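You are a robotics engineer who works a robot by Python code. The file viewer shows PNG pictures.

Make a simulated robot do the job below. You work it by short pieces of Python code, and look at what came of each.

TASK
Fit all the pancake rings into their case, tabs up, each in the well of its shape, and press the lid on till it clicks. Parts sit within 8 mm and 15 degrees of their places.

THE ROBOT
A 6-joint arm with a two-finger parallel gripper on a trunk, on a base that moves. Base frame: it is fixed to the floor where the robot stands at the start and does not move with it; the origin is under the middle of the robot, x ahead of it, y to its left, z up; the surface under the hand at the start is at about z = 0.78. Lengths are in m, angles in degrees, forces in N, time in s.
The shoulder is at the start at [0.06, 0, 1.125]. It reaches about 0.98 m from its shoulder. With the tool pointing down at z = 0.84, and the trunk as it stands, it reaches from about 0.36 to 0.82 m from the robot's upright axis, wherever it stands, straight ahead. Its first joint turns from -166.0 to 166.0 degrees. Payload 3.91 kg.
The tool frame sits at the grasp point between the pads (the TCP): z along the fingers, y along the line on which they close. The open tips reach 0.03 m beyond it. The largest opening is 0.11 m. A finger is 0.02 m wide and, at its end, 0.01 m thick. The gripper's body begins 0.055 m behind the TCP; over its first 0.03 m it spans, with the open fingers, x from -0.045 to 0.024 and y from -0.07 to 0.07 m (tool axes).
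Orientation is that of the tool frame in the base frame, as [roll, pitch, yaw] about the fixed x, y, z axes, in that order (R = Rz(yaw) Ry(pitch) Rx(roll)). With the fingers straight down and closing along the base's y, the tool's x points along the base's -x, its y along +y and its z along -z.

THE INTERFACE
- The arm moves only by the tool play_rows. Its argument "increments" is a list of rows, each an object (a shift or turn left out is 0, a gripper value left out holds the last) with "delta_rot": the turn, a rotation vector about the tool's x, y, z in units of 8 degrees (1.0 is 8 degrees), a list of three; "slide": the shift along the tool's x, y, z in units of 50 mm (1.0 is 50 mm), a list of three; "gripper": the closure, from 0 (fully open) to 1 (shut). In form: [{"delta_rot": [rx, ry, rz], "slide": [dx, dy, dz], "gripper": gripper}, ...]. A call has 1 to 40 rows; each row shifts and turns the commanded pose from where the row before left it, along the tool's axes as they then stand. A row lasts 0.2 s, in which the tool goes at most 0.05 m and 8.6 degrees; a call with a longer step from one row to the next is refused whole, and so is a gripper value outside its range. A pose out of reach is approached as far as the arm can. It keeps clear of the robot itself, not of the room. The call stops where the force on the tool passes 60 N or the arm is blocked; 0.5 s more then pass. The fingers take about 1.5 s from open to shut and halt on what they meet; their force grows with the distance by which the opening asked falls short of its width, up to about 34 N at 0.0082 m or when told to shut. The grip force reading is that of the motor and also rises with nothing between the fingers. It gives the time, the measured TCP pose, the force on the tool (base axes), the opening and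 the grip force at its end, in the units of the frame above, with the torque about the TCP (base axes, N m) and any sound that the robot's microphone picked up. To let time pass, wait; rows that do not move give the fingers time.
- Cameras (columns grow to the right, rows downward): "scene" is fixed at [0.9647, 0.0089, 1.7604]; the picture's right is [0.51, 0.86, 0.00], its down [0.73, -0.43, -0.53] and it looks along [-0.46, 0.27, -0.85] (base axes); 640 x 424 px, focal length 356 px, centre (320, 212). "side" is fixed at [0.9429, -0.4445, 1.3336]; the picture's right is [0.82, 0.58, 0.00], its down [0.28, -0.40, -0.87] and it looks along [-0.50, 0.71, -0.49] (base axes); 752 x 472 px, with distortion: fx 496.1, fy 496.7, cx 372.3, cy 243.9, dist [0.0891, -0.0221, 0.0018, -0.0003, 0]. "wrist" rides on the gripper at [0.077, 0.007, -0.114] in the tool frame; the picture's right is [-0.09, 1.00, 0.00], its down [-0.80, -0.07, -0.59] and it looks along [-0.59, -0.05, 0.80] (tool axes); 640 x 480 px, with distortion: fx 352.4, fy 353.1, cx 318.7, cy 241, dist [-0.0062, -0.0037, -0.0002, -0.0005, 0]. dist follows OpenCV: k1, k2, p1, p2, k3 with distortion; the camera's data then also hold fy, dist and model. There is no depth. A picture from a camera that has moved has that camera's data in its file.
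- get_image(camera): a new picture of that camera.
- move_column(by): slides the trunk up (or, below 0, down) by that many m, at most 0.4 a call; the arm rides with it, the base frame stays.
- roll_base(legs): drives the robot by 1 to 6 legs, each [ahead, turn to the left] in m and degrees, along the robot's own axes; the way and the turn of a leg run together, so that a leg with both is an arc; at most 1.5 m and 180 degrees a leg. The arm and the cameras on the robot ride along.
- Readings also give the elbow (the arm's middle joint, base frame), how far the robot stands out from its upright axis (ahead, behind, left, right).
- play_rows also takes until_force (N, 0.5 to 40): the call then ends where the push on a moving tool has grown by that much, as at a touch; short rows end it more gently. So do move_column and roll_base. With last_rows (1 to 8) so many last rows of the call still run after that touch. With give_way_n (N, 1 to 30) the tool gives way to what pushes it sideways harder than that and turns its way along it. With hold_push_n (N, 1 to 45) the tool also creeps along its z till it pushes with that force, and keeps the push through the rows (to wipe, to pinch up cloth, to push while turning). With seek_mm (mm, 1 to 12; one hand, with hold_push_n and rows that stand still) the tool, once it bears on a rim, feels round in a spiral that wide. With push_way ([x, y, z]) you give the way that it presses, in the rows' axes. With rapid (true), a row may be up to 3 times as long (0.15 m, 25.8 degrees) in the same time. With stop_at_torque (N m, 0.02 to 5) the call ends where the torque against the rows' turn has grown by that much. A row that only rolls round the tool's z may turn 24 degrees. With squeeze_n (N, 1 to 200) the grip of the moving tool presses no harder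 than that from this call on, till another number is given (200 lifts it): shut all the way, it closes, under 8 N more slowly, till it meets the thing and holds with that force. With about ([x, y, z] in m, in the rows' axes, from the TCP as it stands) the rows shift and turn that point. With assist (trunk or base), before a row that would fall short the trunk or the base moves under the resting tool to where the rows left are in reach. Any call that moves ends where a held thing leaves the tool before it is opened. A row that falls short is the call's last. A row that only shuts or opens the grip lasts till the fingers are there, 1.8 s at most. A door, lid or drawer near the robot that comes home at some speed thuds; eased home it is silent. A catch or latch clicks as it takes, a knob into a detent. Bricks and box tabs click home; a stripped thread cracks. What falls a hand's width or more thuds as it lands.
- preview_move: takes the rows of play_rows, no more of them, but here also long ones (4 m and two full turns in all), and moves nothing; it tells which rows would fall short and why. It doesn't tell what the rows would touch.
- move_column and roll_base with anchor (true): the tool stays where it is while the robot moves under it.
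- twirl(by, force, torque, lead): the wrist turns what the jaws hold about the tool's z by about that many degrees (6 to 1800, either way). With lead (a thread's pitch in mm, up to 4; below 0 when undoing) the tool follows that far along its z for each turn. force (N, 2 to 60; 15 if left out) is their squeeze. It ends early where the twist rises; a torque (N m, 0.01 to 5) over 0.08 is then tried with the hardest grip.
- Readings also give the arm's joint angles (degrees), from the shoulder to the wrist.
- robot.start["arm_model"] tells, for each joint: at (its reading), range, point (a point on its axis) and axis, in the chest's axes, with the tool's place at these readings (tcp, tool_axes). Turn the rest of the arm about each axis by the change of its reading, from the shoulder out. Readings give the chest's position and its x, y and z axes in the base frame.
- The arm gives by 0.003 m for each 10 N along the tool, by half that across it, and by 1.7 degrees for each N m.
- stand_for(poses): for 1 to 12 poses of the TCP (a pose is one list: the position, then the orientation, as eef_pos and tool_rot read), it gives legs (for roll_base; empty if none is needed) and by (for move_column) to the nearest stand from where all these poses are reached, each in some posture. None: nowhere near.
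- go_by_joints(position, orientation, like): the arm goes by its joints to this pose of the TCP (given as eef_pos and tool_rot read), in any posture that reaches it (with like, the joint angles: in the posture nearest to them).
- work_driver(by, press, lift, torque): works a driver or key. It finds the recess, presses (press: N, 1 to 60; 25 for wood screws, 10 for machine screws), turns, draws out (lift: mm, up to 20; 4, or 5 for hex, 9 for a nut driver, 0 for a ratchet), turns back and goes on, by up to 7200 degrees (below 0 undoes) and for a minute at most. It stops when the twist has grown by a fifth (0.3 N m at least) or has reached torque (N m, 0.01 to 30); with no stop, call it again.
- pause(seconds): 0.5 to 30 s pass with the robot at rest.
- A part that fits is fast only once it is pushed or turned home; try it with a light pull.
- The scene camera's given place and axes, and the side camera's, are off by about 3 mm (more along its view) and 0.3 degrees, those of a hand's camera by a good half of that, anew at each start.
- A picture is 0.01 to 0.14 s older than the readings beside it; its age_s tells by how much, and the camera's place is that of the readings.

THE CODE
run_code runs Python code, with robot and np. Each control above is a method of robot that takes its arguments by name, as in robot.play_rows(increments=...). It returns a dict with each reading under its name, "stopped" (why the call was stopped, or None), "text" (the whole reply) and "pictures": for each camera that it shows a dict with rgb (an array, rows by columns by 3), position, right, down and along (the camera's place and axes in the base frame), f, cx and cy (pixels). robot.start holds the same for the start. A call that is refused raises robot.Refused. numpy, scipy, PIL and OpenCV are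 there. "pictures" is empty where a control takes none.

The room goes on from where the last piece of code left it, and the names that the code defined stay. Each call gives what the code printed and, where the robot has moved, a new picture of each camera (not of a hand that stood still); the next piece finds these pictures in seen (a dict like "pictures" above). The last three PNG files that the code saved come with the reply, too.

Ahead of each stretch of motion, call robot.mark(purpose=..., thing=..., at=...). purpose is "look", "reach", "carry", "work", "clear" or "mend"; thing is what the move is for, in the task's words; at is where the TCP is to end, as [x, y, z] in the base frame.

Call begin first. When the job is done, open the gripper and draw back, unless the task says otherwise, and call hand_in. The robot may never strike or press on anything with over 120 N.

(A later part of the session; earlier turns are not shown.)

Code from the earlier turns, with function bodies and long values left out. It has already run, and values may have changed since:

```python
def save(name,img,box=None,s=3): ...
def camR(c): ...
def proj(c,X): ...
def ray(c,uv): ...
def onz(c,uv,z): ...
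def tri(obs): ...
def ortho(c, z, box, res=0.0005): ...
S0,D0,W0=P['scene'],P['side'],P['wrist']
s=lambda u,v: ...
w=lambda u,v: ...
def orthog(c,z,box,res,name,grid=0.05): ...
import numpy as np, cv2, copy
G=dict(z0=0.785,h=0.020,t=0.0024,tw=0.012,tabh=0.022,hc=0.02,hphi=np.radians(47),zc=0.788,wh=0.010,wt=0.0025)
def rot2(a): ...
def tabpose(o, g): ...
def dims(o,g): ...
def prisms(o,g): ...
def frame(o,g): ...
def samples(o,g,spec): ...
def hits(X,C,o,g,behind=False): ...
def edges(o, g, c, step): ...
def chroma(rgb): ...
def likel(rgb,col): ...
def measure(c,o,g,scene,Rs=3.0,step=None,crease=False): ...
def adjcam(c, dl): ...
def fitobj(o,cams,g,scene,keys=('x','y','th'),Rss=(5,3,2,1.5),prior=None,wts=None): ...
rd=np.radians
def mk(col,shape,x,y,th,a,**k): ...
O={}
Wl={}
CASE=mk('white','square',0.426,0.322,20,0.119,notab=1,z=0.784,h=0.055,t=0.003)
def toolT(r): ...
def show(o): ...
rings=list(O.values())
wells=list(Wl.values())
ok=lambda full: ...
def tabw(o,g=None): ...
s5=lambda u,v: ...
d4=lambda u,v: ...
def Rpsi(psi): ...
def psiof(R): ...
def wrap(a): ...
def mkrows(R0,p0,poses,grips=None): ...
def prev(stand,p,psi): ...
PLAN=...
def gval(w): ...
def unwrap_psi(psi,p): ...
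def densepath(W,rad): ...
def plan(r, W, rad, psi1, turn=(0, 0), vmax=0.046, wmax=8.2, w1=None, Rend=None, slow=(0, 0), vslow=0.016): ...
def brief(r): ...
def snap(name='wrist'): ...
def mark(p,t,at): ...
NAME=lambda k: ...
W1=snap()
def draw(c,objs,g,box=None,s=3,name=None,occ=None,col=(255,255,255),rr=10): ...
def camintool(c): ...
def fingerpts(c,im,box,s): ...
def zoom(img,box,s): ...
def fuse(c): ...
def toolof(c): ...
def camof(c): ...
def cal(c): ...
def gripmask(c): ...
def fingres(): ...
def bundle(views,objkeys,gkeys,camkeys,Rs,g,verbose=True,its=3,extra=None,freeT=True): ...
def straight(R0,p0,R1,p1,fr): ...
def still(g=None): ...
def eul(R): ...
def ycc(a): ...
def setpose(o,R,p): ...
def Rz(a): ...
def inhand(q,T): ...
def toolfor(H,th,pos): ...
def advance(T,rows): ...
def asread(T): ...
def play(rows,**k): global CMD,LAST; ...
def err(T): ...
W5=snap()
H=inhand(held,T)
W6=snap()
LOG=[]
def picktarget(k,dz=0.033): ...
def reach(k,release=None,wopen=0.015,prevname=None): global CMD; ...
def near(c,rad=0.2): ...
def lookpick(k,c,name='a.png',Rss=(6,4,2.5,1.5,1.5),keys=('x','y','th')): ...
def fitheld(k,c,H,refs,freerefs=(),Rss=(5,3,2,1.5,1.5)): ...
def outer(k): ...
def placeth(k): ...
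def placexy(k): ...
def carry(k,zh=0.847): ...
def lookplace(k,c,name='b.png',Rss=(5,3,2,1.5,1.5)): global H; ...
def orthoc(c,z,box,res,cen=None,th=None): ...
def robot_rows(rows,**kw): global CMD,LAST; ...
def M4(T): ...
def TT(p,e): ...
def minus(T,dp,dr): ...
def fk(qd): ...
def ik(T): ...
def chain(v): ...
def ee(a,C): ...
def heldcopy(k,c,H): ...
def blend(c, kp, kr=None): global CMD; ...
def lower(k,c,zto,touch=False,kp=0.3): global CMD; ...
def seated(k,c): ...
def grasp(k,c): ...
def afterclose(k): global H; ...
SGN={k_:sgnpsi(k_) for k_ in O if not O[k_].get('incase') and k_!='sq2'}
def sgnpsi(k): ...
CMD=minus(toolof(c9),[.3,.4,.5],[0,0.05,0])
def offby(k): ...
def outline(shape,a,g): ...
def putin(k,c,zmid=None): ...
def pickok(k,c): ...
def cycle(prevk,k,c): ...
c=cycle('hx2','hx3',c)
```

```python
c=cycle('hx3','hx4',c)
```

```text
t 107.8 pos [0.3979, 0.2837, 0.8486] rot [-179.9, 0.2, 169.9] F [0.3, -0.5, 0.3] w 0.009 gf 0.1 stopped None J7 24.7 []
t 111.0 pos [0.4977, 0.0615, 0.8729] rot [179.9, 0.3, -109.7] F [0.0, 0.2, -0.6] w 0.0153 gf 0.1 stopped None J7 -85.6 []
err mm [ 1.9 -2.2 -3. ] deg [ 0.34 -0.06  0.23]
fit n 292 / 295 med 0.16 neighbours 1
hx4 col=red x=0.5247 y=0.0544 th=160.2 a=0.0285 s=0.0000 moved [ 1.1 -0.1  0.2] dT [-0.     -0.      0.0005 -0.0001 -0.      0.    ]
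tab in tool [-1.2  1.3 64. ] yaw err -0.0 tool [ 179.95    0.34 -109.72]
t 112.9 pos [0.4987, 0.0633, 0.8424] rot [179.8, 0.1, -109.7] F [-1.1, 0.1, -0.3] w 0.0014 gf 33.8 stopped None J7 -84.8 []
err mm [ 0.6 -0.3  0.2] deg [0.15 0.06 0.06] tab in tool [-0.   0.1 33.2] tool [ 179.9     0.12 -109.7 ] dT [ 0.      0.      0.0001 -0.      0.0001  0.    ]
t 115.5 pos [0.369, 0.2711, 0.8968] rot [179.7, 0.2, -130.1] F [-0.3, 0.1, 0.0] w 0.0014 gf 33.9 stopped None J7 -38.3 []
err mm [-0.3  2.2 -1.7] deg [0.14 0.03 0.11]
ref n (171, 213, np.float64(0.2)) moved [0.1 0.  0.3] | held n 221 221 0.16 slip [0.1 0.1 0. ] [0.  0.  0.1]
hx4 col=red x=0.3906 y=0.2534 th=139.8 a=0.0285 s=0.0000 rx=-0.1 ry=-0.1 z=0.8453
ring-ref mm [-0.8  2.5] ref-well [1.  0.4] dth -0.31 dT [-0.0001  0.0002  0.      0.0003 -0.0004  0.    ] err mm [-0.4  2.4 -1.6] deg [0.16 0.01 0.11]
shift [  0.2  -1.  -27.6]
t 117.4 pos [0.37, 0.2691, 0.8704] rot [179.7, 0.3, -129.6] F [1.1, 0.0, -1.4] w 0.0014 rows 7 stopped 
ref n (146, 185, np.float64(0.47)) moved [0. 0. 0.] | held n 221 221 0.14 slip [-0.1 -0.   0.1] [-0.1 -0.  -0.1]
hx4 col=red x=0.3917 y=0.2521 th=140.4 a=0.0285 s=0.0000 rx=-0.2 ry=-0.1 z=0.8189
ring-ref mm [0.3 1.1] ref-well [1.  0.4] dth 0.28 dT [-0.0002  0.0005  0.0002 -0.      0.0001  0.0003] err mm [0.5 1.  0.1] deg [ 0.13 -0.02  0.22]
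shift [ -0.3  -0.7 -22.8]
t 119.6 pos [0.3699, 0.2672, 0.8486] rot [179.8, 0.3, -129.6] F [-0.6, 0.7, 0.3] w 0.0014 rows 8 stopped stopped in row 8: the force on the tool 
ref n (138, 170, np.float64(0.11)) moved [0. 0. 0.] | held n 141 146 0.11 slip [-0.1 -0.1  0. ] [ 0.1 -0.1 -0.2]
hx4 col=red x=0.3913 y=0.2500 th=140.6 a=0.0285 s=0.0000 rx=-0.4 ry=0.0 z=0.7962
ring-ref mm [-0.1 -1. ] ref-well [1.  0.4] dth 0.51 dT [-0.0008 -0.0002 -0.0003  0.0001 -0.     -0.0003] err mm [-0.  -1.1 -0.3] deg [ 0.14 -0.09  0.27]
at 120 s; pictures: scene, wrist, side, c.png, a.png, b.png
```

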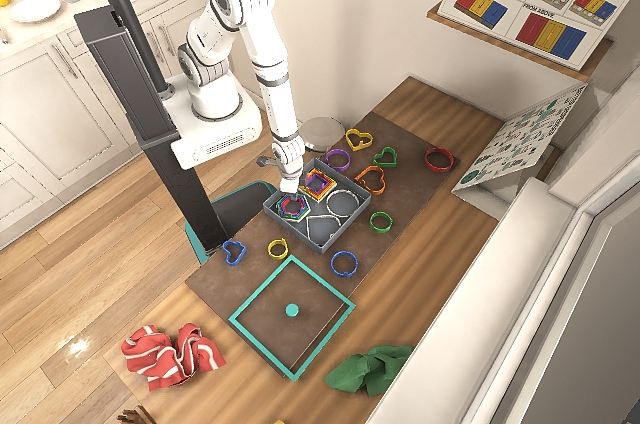

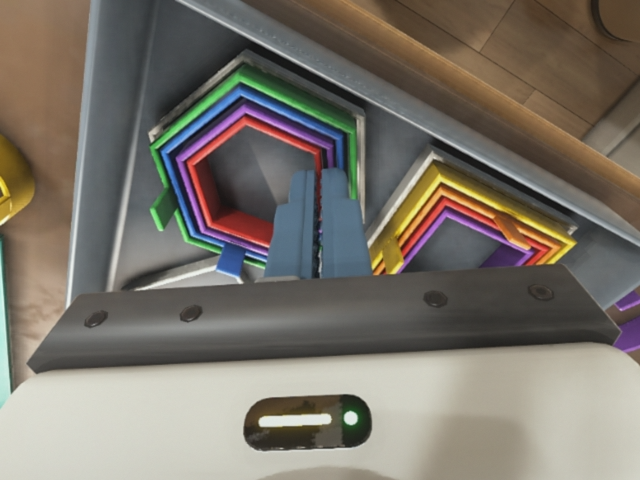

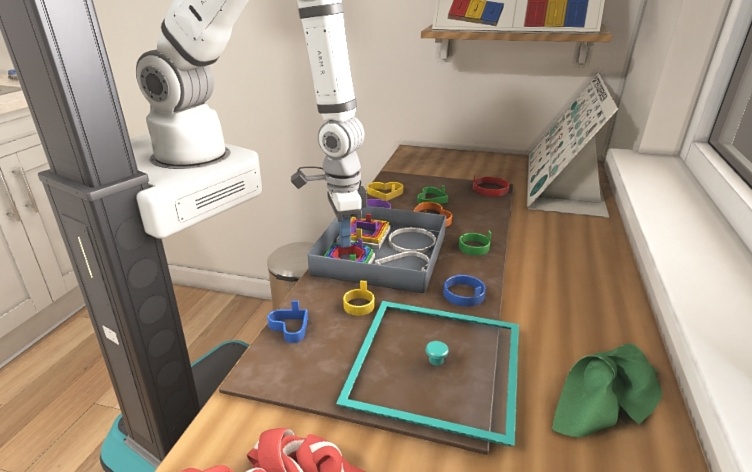

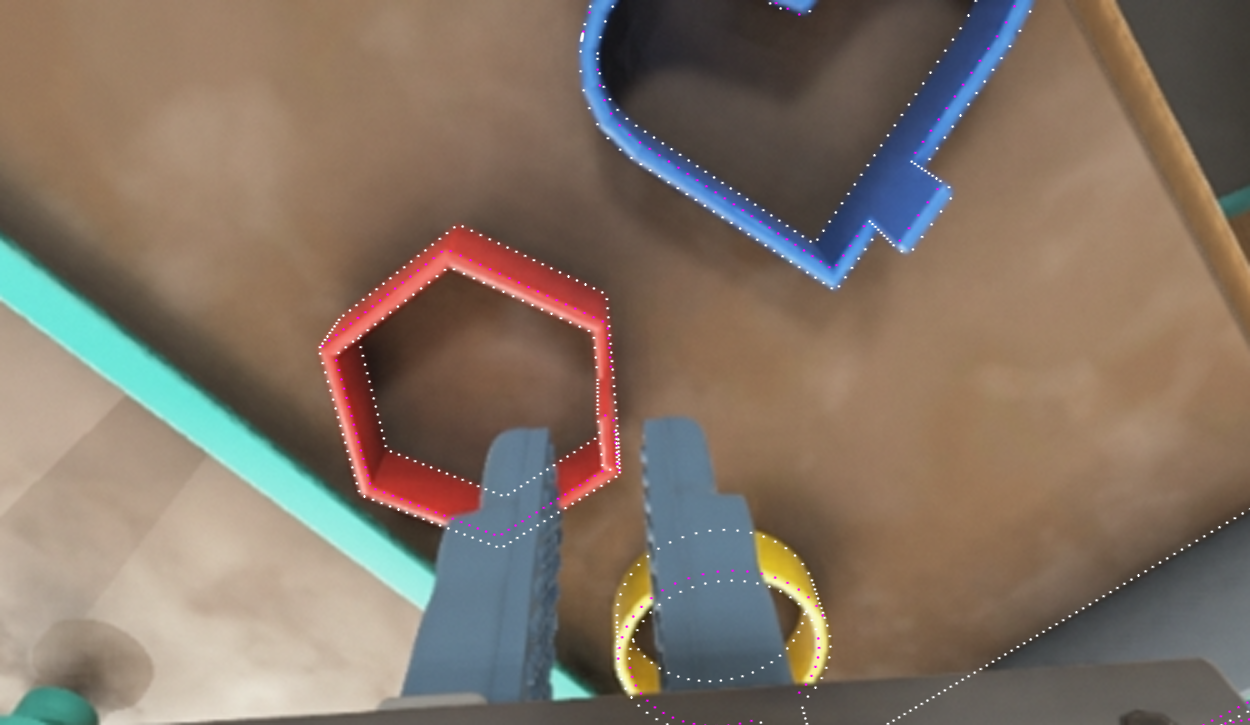

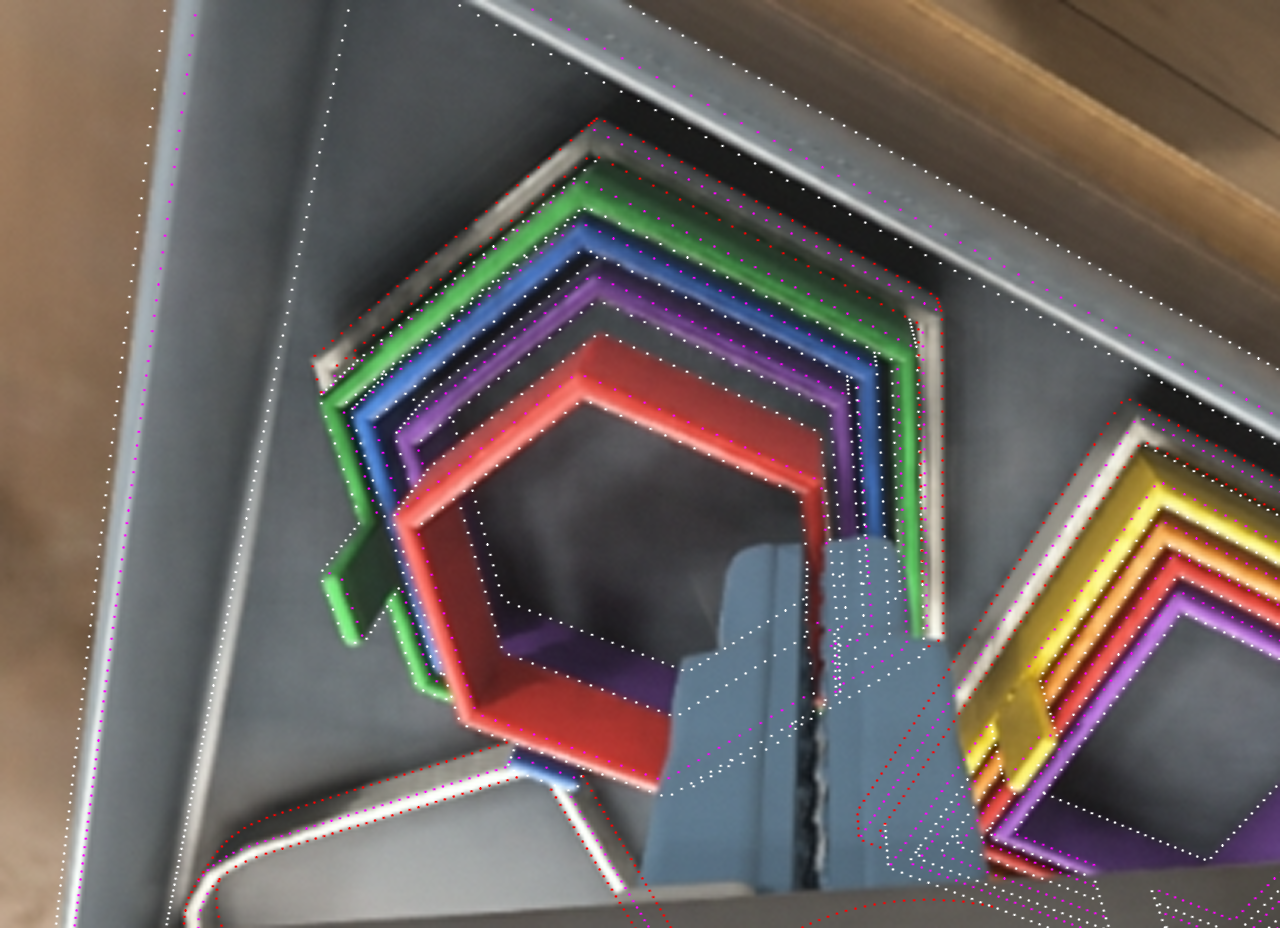

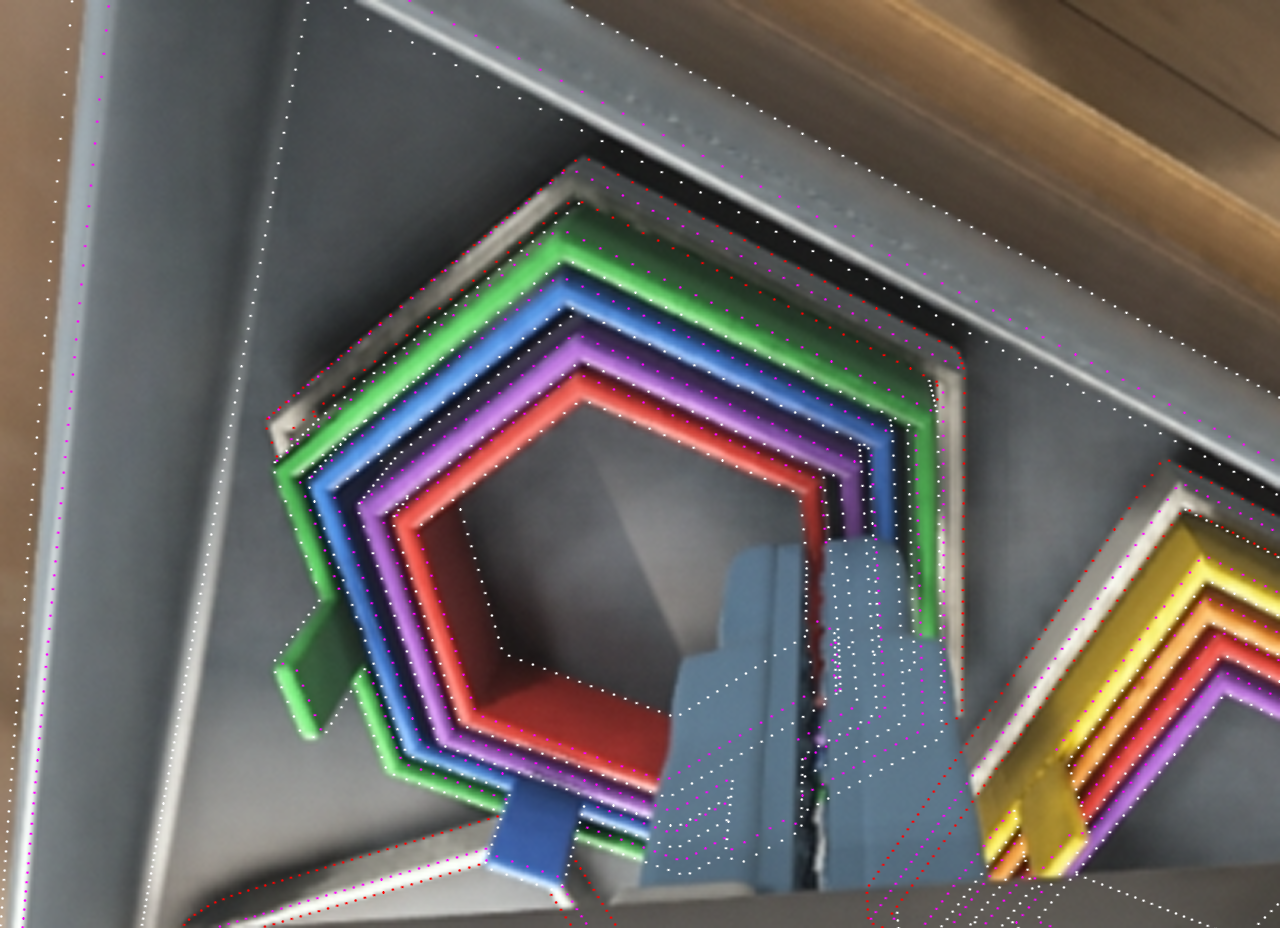

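```python
seated('hx4',c); c_last=c
allw=[W0,W1,W5,W6]+[e[2] for e in LOG]
for k_ in ['ci1','ci2','ci3','ci4','ci5']:
    o=O[k_]; use=[]
    for v_ in allw:
        m=measure(cal(v_),o,G,[o,CASE],3)
        if m is not None and (m['spec'][:,0]==2).sum()>=8: use.append(cal(v_))
    q=dict(o); res=fitobj(q,use+[cal(D0)],G,[q,CASE],Rss=(3,2,1.5)); print(k_,len(use),res,show(o),'->',round(np.degrees(q['th']),1),round(q['x'],4),round(q['y'],4))
    o['th']=float(q['th']); PLAN[k_]=(PLAN[k_][0],np.degrees(o['th'])%360)
c=reach('ci1',release=0.009,prevname=NAME('hx4')); lookpick('ci1',c,'c.png',keys=('x','y'))
```

```text
ci1 0 {'n': 69, 'nall': 85, 'rms': 0.32} col=red x=0.4752 y=0.7844 th=198.3 a=0.0464 -> 186.1 0.4752 0.783
ci2 6 {'n': 1414, 'nall': 1440, 'rms': 0.33} col=purple x=0.2962 y=0.4777 th=-93.6 a=0.0414 -> -93.7 0.2962 0.4778
ci3 0 {'n': 87, 'nall': 87, 'rms': 0.19} col=blue x=0.6387 y=0.2852 th=-26.8 a=0.0364 -> -26.7 0.6387 0.2849
ci4 3 {'n': 415, 'nall': 447, 'rms': 0.41} col=green x=0.5774 y=0.4605 th=40.8 a=0.0314 -> 39.8 0.5774 0.4604
ci5 10 {'n': 1103, 'nall': 1783, 'rms': 0.68} col=yellow x=0.4995 y=0.1419 th=106.8 a=0.0264 -> 106.2 0.4984 0.1413
t 120.4 pos [0.3699, 0.2672, 0.8484] rot [179.8, 0.2, -130.0] F [-0.3, -0.5, -0.4] w 0.0092 gf 0.2 stopped None J7 -39.6 []
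t 125.1 pos [0.4287, 0.7805, 0.8753] rot [179.9, 0.2, 96.0] F [0.4, 0.0, -0.3] w 0.0151 gf 0.1 stopped None J7 138.9 []
err mm [-0.7  1.7 -0.2] deg [-0.19 -0.07 -0.08]
fit n 375 / 387 med 0.13 neighbours 0
ci1 col=red x=0.4732 y=0.7849 th=186.1 a=0.0464 moved [-2.   0.5  0. ] dT [ 0.     -0.      0.0001 -0.0001 -0.0001  0.    ]
tab in tool [-0.7 -1.5 66.5] yaw err 0.1 tool [179.95   0.2   96.05]
at 125 s; pictures: scene, wrist, side, c.png
```

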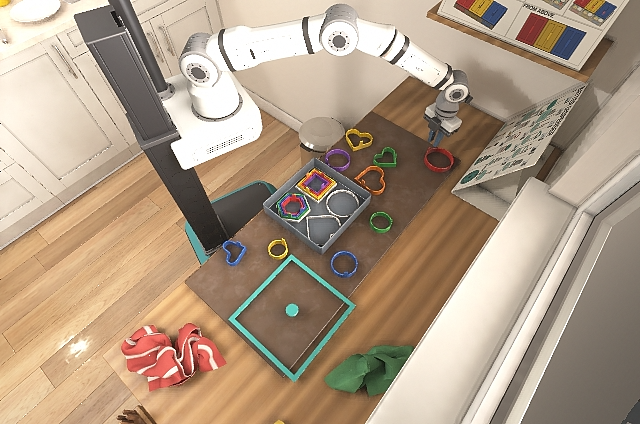

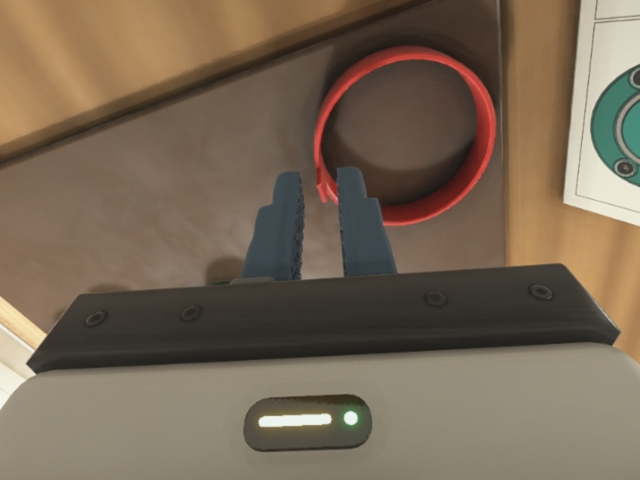

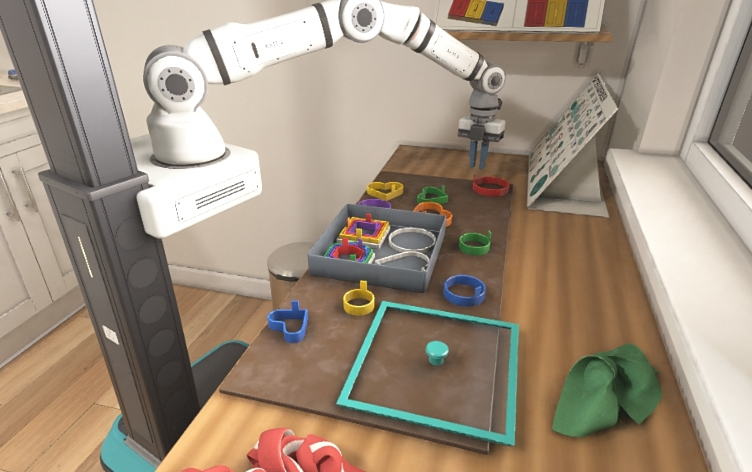

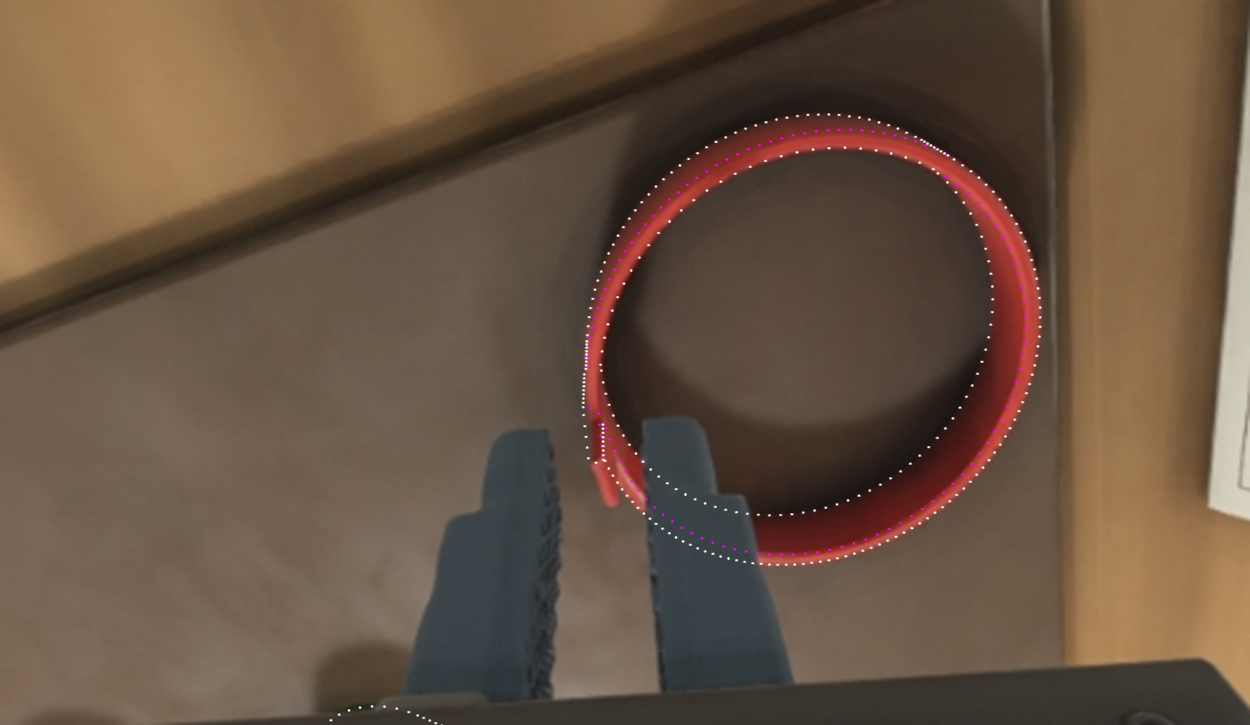

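```python
O['ci1']['th']=rd(201)
lookpick('ci1',c,'c.png',Rss=(3,2,1.5,1.5))
draw(cal(c),[O['ci1']],G,(290,140,370,220),12,'a.png');
```

```text
fit n 393 / 397 med 0.12 neighbours 0
ci1 col=red x=0.4732 y=0.7849 th=199.9 a=0.0464 moved [-0.   0.  -1.1] dT [ 0.     -0.      0.0001 -0.0001 -0.0001  0.    ]
tab in tool [-11.8  -0.2  66.5] yaw err 13.9 tool [179.95   0.2   96.05]
at 125 s; pictures: c.png, a.png
```

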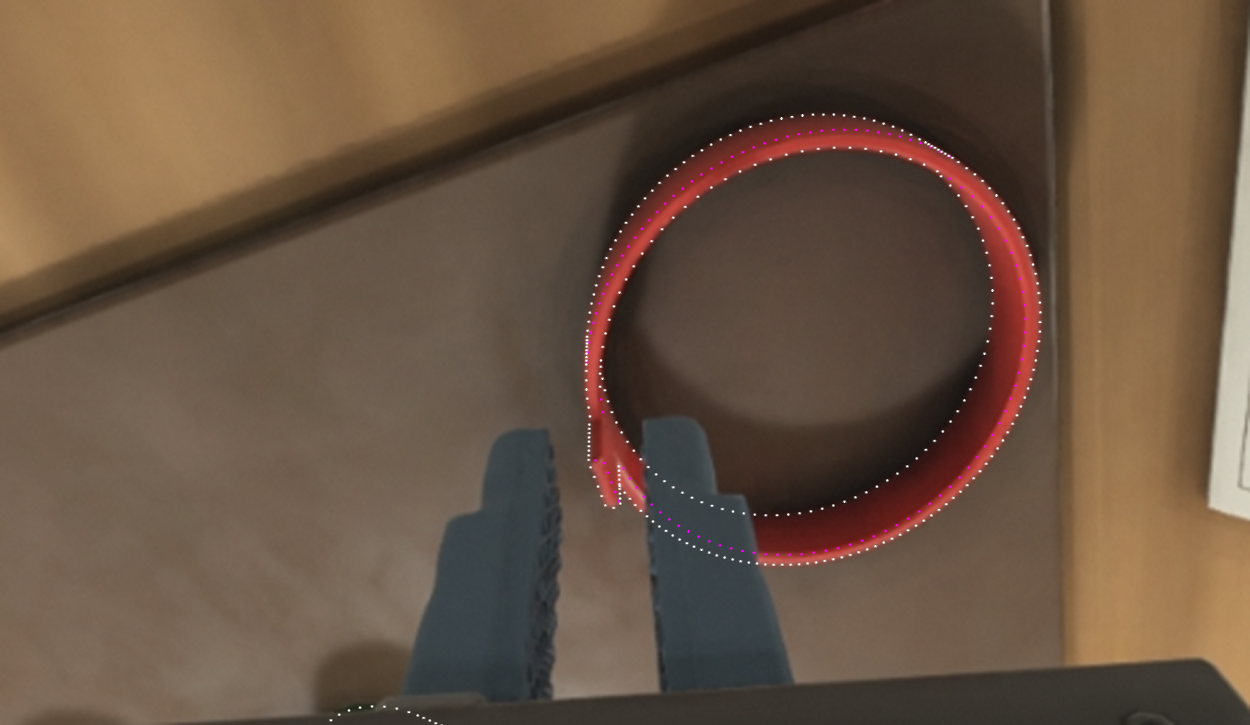

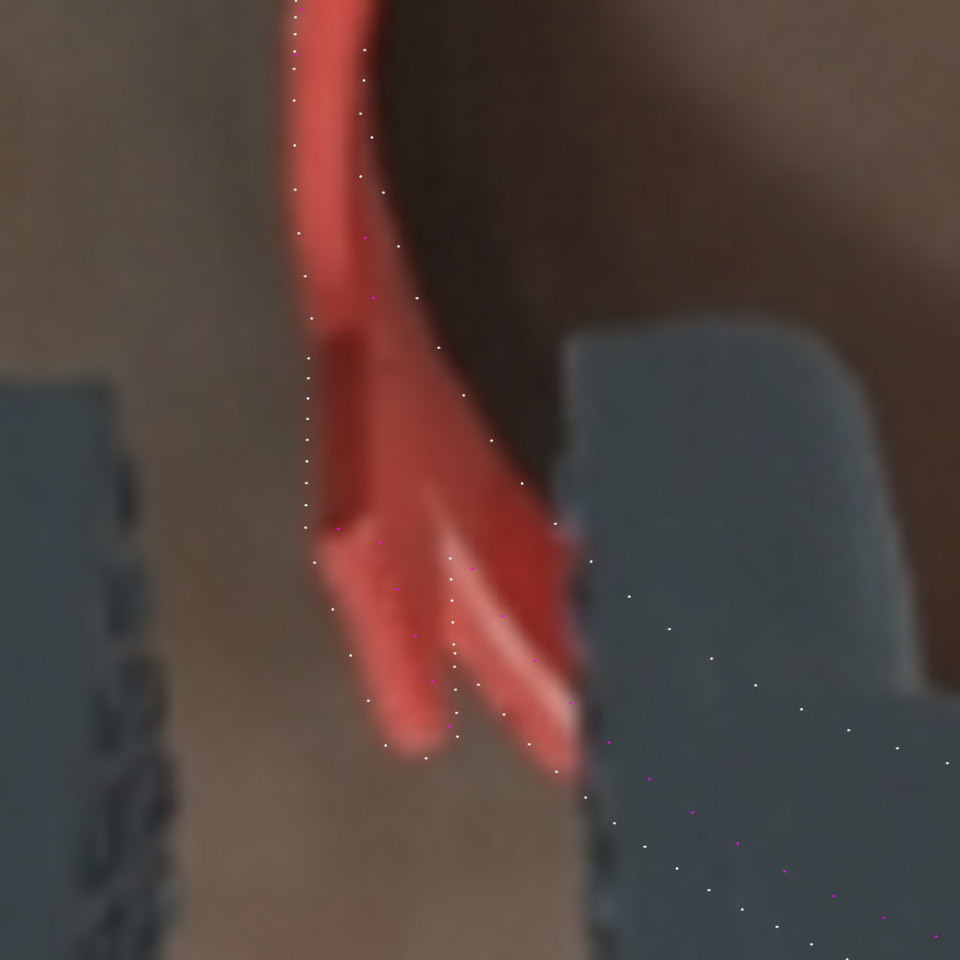

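```python
PLAN['ci1']=(110,199.9)
def grasp(k,c):
    blend(c,0.25,0.2); Rt,pt=picktarget(k)
    big=abs(wrap(psiof(Rt)-psiof(CMD[0])))>rd(6)
    fr=[(.35,.12),(.8,.35),(1,.62),(1,.85),(1,.96),(1,1)] if big else [(.7,.25),(1,.6),(1,.85),(1,.96),(1,1)]
    r=play(mkrows(*CMD,straight(*CMD,Rt,pt,fr))+[still(1)])
    assert 0.0008<r['width']<0.003 and r['stopped'] is None
    return afterclose(k)
c=grasp('ci1',c); c=carry('ci1'); lookplace('ci1',c,None); assert offby('ci1')<0.005
r,c=lower('ci1',c,G['zc']+G['wh']+0.004,kp=0.35); lookplace('ci1',c,'a.png',Rss=(4,2.5,1.5,1.5))
if not r['stopped'] and offby('ci1')<0.0015:
    r,c=lower('ci1',c,G['zc'],touch=True,kp=0.7); lookplace('ci1',c,Rss=(3,2,1.5))
```

```text
t 127.0 pos [0.431, 0.7684, 0.8423] rot [-180.0, 0.1, 109.8] F [-0.2, -0.2, 0.2] w 0.0017 gf 33.7 stopped None J7 124.4 []
err mm [ 0.7 -0.6  0. ] deg [-0.11  0.04 -0.14] tab in tool [ 1.3 -0.1 33. ] tool [-179.92    0.09  109.79] dT [-0.     -0.     -0.0001 -0.     -0.     -0.    ]
t 130.3 pos [0.4155, 0.3769, 0.8965] rot [-180.0, 0.0, 109.8] F [0.0, 0.6, -0.4] w 0.0016 gf 33.8 stopped None J7 95.4 []
err mm [-0.5 -1.5 -1.8] deg [ 0.05  0.09 -0.12]
ref n (282, 347, np.float64(0.24)) moved [0. 0. 0.] | held n 352 352 0.14 slip [ 0.2 -0.  -0.1] [ 0.1  0.1 -0.1]
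ci1 col=red x=0.4582 y=0.3934 th=-160.2 a=0.0464 rx=-0.1 ry=-0.1 z=0.8451
ring-ref mm [-0.  -1.3] ref-well [0. 0.] dth -0.12 dT [ 0.0005  0.0001 -0.0002 -0.0006 -0.0011 -0.0015] err mm [ 0.1 -1.4 -2. ] deg [ 0.02  0.03 -0.21]
shift [  0.    0.3 -37. ]
t 132.5 pos [0.4168, 0.3782, 0.86] rot [-180.0, 0.0, 109.8] F [0.6, -0.1, -0.1] w 0.0016 rows 9 stopped 
ref n (143, 273, np.float64(0.5)) moved [0. 0. 0.] | held n 346 351 0.13 slip [ 0.  -0.  -0.1] [-0.   0.1 -0. ]
ci1 col=red x=0.4591 y=0.3956 th=-160.2 a=0.0464 rx=-0.3 ry=-0.2 z=0.8085
ring-ref mm [0.8 0.9] ref-well [0. 0.] dth -0.05 dT [-0.0001  0.0002 -0.      0.0002  0.0004 -0.0007] err mm [ 1.   0.9 -1. ] deg [ 0.09  0.17 -0.12]
shift [ -0.6  -0.6 -12.8]
t 133.7 pos [0.4158, 0.3762, 0.8566] rot [-180.0, 0.0, 109.9] F [-0.1, 1.0, -0.2] w 0.0016 rows 6 stopped stopped in row 4: the force on the tool 
ref n (211, 271, np.float64(0.55)) moved [0. 0. 0.] | held n 349 352 0.1 slip [0.1 0.1 0.1] [-0.  -0.  -0.1]
ci1 col=red x=0.4587 y=0.3937 th=-160.0 a=0.0464 rx=-0.2 ry=-0.1 z=0.8047
ring-ref mm [ 0.4 -1. ] ref-well [0. 0.] dth 0.07 dT [ 0.0001 -0.0002 -0.0005 -0.0007 -0.0004 -0.0024] err mm [ 0.4 -1.1 -0.5] deg [ 0.    0.06 -0.11]
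at 134 s; pictures: scene, wrist, side, a.png, b.png
```

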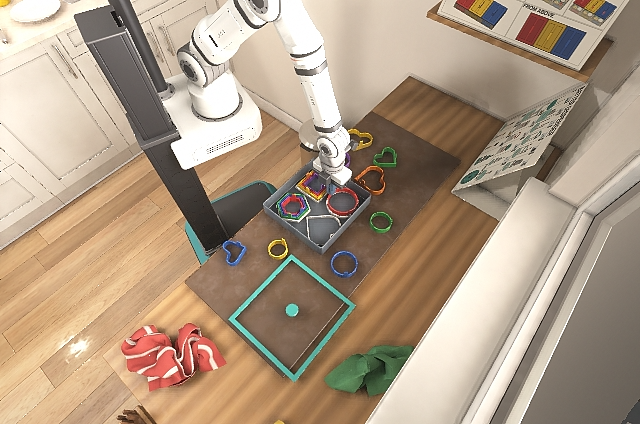

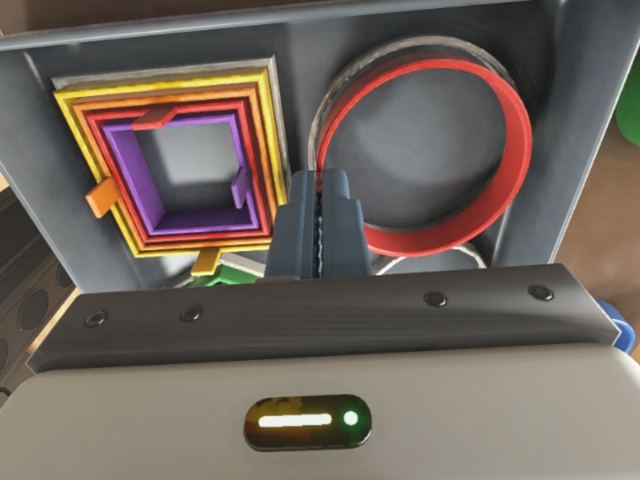

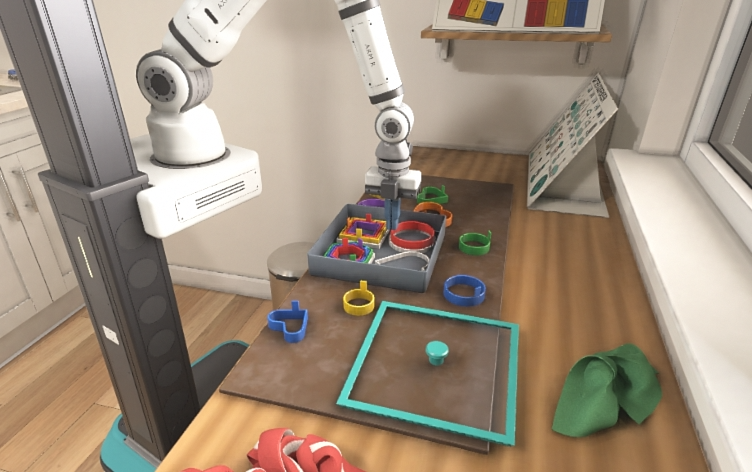

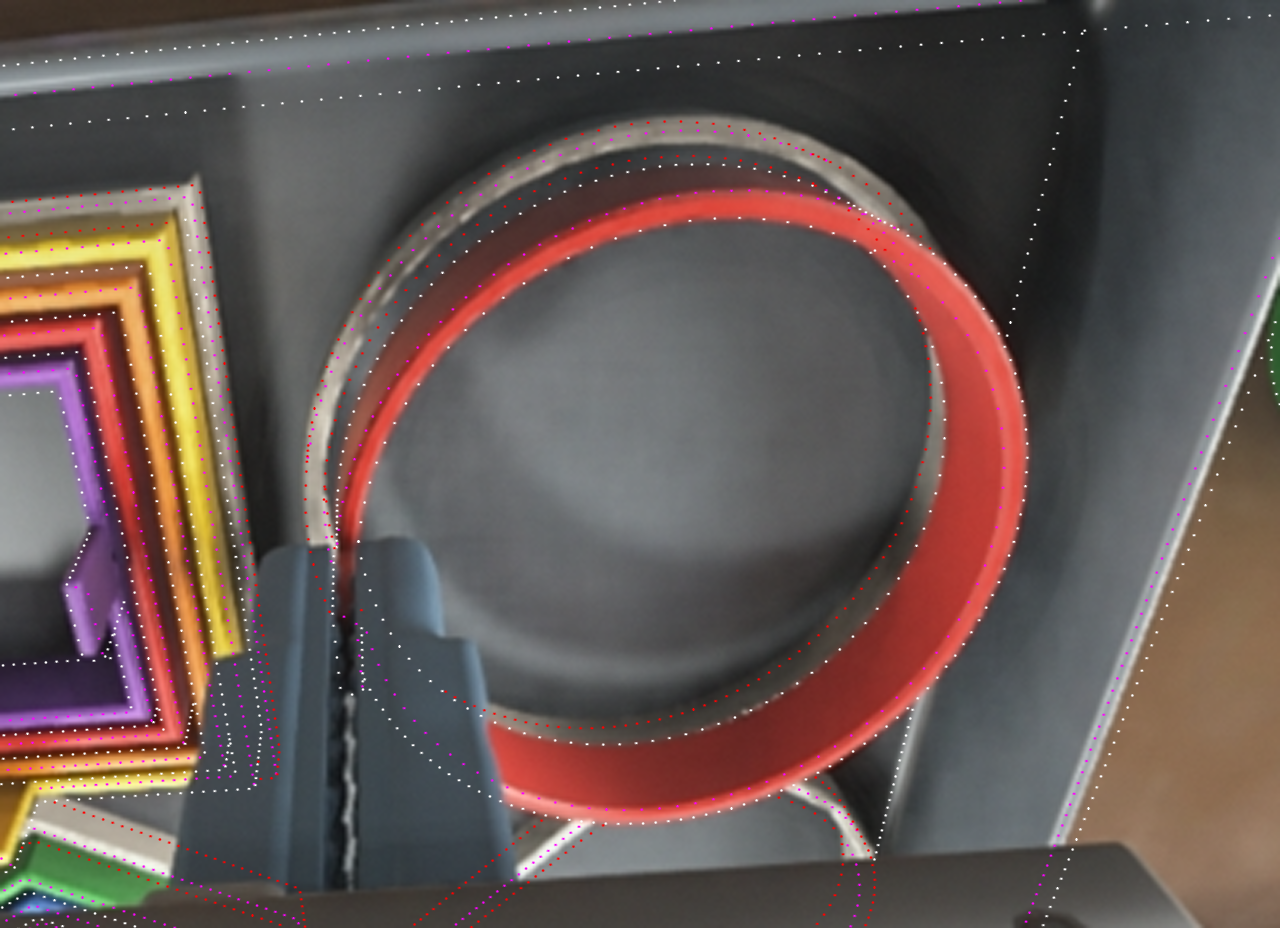

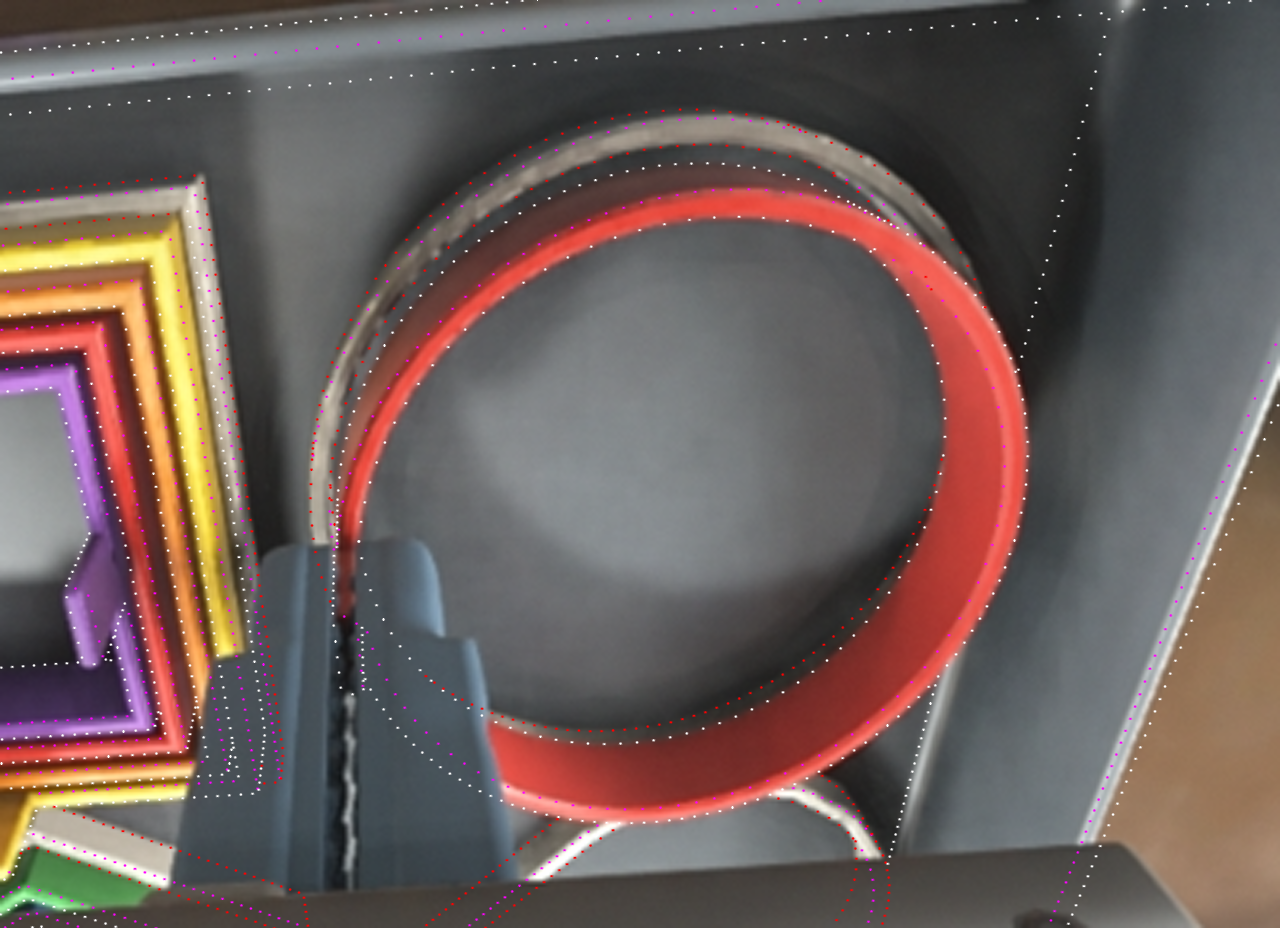

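```python
c_now=c
ORDER=['sq1','sq2','sq3','sq4','hx1','hx2','hx3','hx4','ci1','ci2','ci3','ci4','ci5','he1','he2','he3','he4']
def pastviews(kinds=('carry','lower')):
    out=[]; Hs={}
    for e in LOG:
        if e[0]=='grasp': Hs[e[1]]=inhand(e[-1],toolof(e[2]))
        if e[0] in kinds:
            k_=e[1]; pl=[O[j] for j in ORDER[:ORDER.index(k_)]]; hq=heldcopy(k_,e[2],Hs[k_])
            out.append((e[2],wells+pl,wells+pl+[CASE,hq]))
    return out
pv=pastviews(); print(len(pv))
placed=[o for o in rings if o.get('incase')]
okk=[(o,['x','y','th']) for o in placed]+[(o,['x','y','a']+(['th'] if o['shape']!='circle' else [])) for o in wells]
for Rs in(2.5,1.5,1.5): bundle(pv,okk,['wh','wt'],[],Rs,G,its=2)
print(show(G))
for k_,o in Wl.items(): print(k_,show(o))
for v_,_,sc_ in pv:
    m=measure(cal(v_),Wl['circle'],G,sc_,2)
    if m is not None and len(m['w'])>120:
        q=dict(Wl['circle']); sc2=[q]+[x for x in sc_ if x is not Wl['circle']]; res=fitobj(q,[cal(v_)],G,sc2,keys=('x','y'),Rss=(2.5,1.5))
        print(round(np.degrees(psiof(toolof(v_)[0]))),res,np.round([(q['x']-Wl['circle']['x'])*1e3,(q['y']-Wl['circle']['y'])*1e3],1),np.round(v_['dT'][:3]*1e3,1))
lookplace('ci1',c_now,'b.png',Rss=(2,1.5))
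save('a.png',c_now['rgb'],(290,20,550,270),5)
```

```text
24
2.5 {'wrist': (29153, 0.25)}
1.5 {'wrist': (27009, 0.22)}
1.5 {'wrist': (26888, 0.21)}
z0=0.7906 h=0.0188 t=0.0030 tw=0.0118 tabh=0.0188 hc=0.0223 hphi=45.4 zc=0.7960 wh=0.0091 wt=0.0030 he=216.3 pad=0.0006
square col=white x=0.3530 y=0.3581 th=19.3 a=0.0477
hex col=white x=0.3906 y=0.2506 th=19.3 a=0.0477
circle col=white x=0.4585 y=0.3949 th=0.0 a=0.0506
heart col=white x=0.5139 y=0.2938 th=199.5 a=0.0345
-71 {'n': 258, 'nall': 264, 'rms': 0.28} [-0.1 -0. ] [-0.1 -0.5  0.7]
-71 {'n': 219, 'nall': 226, 'rms': 0.31} [ 0. -0.] [ 0.3 -0.1  0.2]
-71 {'n': 209, 'nall': 216, 'rms': 0.31} [-0.  -0.1] [-0.4  0.3  0.5]
-71 {'n': 359, 'nall': 366, 'rms': 0.29} [0. 0.] [0.8 0.1 0. ]
-71 {'n': 426, 'nall': 439, 'rms': 0.28} [0.1 0. ] [-0.6 -1.5 -0.6]
-71 {'n': 424, 'nall': 433, 'rms': 0.3} [0. 0.] [-0.4 -0.6  0.6]
169 {'n': 326, 'nall': 355, 'rms': 0.31} [-0.  0.] [0.5 0.2 0.4]
170 {'n': 295, 'nall': 306, 'rms': 0.36} [-0. -0.] [-0.   0.1  0.3]
170 {'n': 216, 'nall': 222, 'rms': 0.26} [-0.1 -0.1] [ 0.7 -0.3 -0. ]
110 {'n': 268, 'nall': 345, 'rms': 0.43} [0.  0.1] [0.8 0.3 0. ]
110 {'n': 127, 'nall': 275, 'rms': 0.64} [-0.1  0.1] [0.1 0.5 0.3]
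110 {'n': 191, 'nall': 271, 'rms': 0.51} [0.1 0.1] [ 0.3 -0.1 -0.4]
ref n (212, 272, np.float64(0.31)) moved [0. 0. 0.] | held n 349 352 0.1 slip [-0.  0.  0.] [-0. -0.  0.]
ci1 col=red x=0.4589 y=0.3939 th=-160.0 a=0.0464 rx=-0.2 ry=-0.1 z=0.8048
ring-ref mm [ 0.4 -1.1] ref-well [0. 0.] dth 0.1 dT [ 0.0003 -0.0001 -0.0004 -0.0006 -0.0001 -0.0017] err mm [ 0.7 -0.9 -0.4] deg [ 0.    0.08 -0.07]
at 134 s; pictures: b.png, a.png
```

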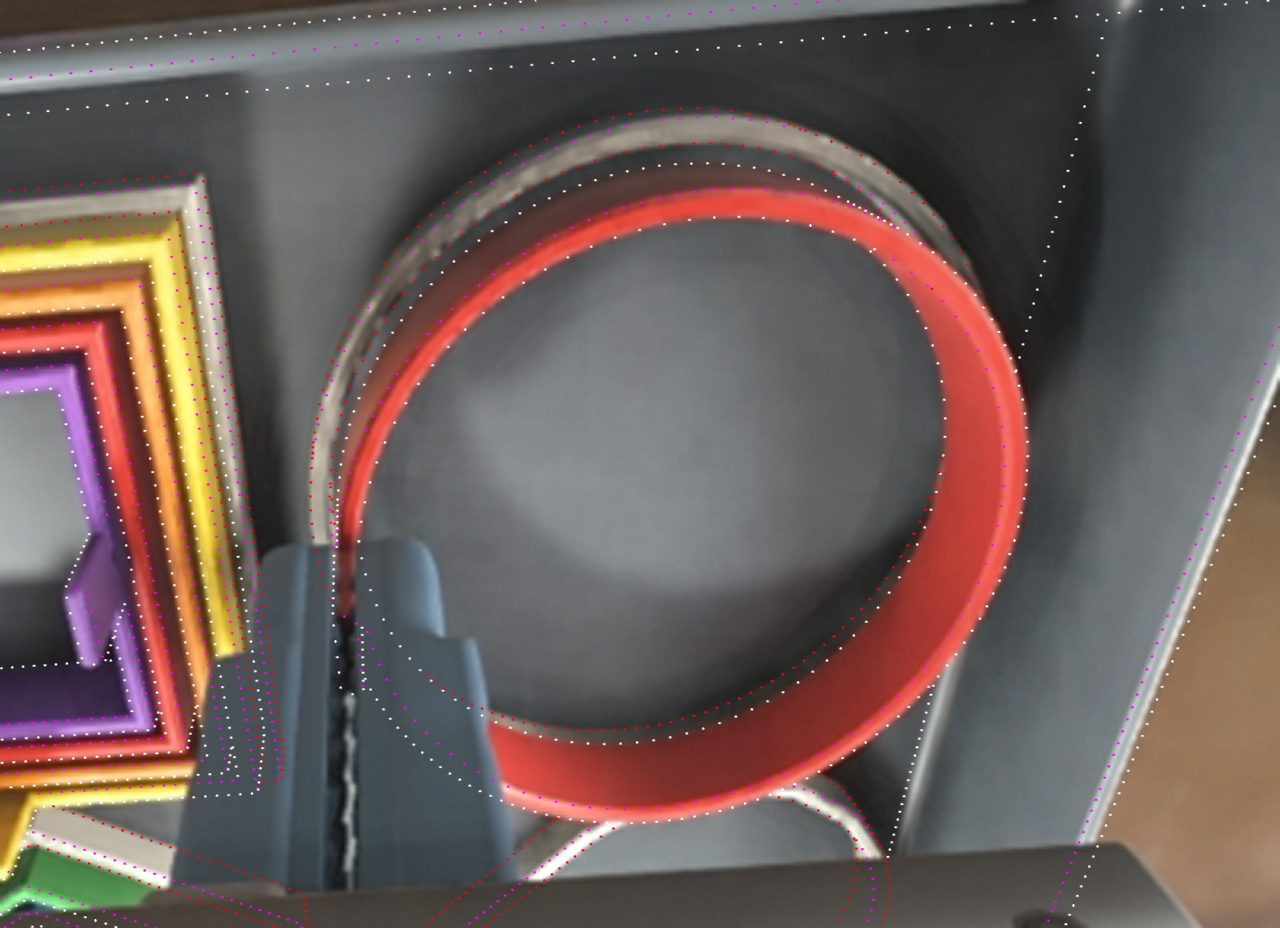

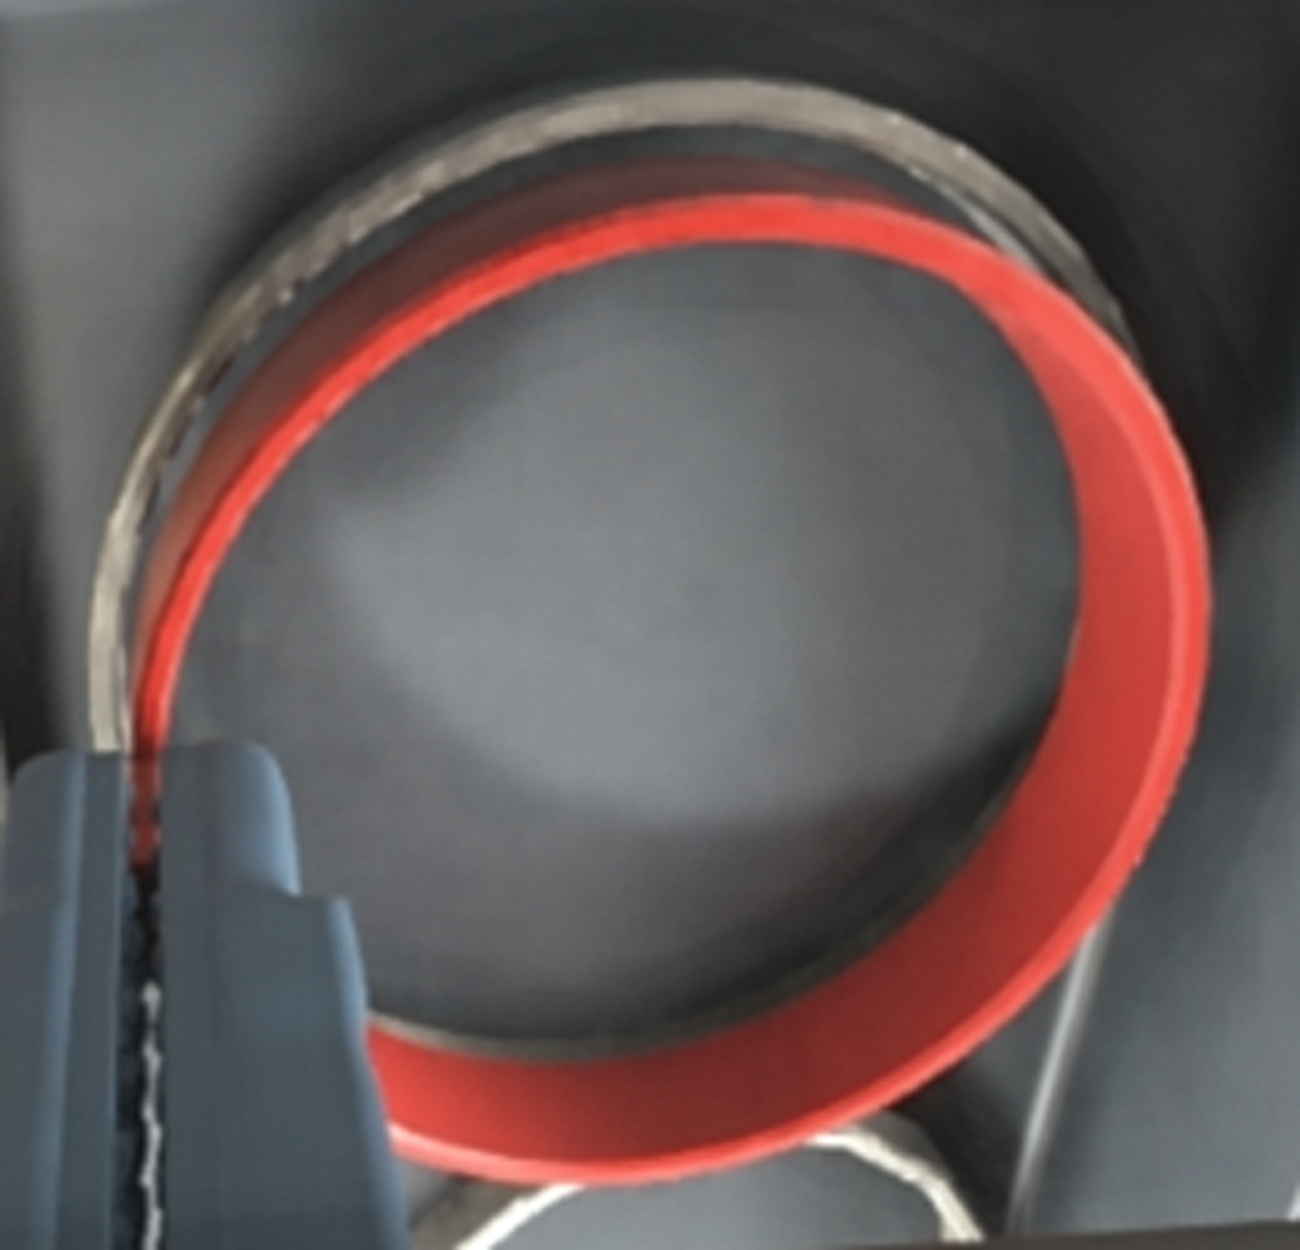

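```python
k='ci1'; c=c_now; blend(c,0.8,0.25)
pt=np.array([*placexy(k),G['zc']])-CMD[0]@H[1]; d=pt-CMD[1]; print(d)
poses=[(CMD[0],CMD[1]+[d[0],d[1],z]) for z in (0.0005,0.0,-0.003,-0.006,d[2]+0.001,d[2]-0.0005,d[2]-0.002)]
mark('mend',NAME(k),pt)
r=robot_rows(mkrows(*CMD,poses),until_force=2.5)
c=snap(); cal(c)
if r['stopped']: CMD=(CMD[0],np.array([*CMD[1][:2],toolof(c)[1][2]]))
LOG.append(('lower',k,c,copy.deepcopy(CMD))); lookplace(k,c,Rss=(3,2,1.5))
```

```text
[-0.00026426  0.00084676 -0.0088708 ]
t 135.0 pos [0.4161, 0.3765, 0.8565] rot [-180.0, 0.0, 109.8] F [0.0, 0.3, -0.2] w 0.0016 rows 7 stopped stopped in row 4: the force on the tool 
ref n (211, 273, np.float64(0.29)) moved [0. 0. 0.] | held n 349 352 0.1 slip [-0.1 -0.   0. ] [ 0.   0.  -0.1]
ci1 col=red x=0.4591 y=0.3940 th=-160.0 a=0.0464 rx=-0.2 ry=-0.1 z=0.8047
ring-ref mm [ 0.5 -0.9] ref-well [0. 0.] dth 0.13 dT [ 0.0002 -0.0001 -0.0003 -0.0006 -0.     -0.0014] err mm [ 0.5 -0.8 -0.3] deg [-0.01  0.06 -0.11]
at 135 s; pictures: scene, wrist, side, b.png
```

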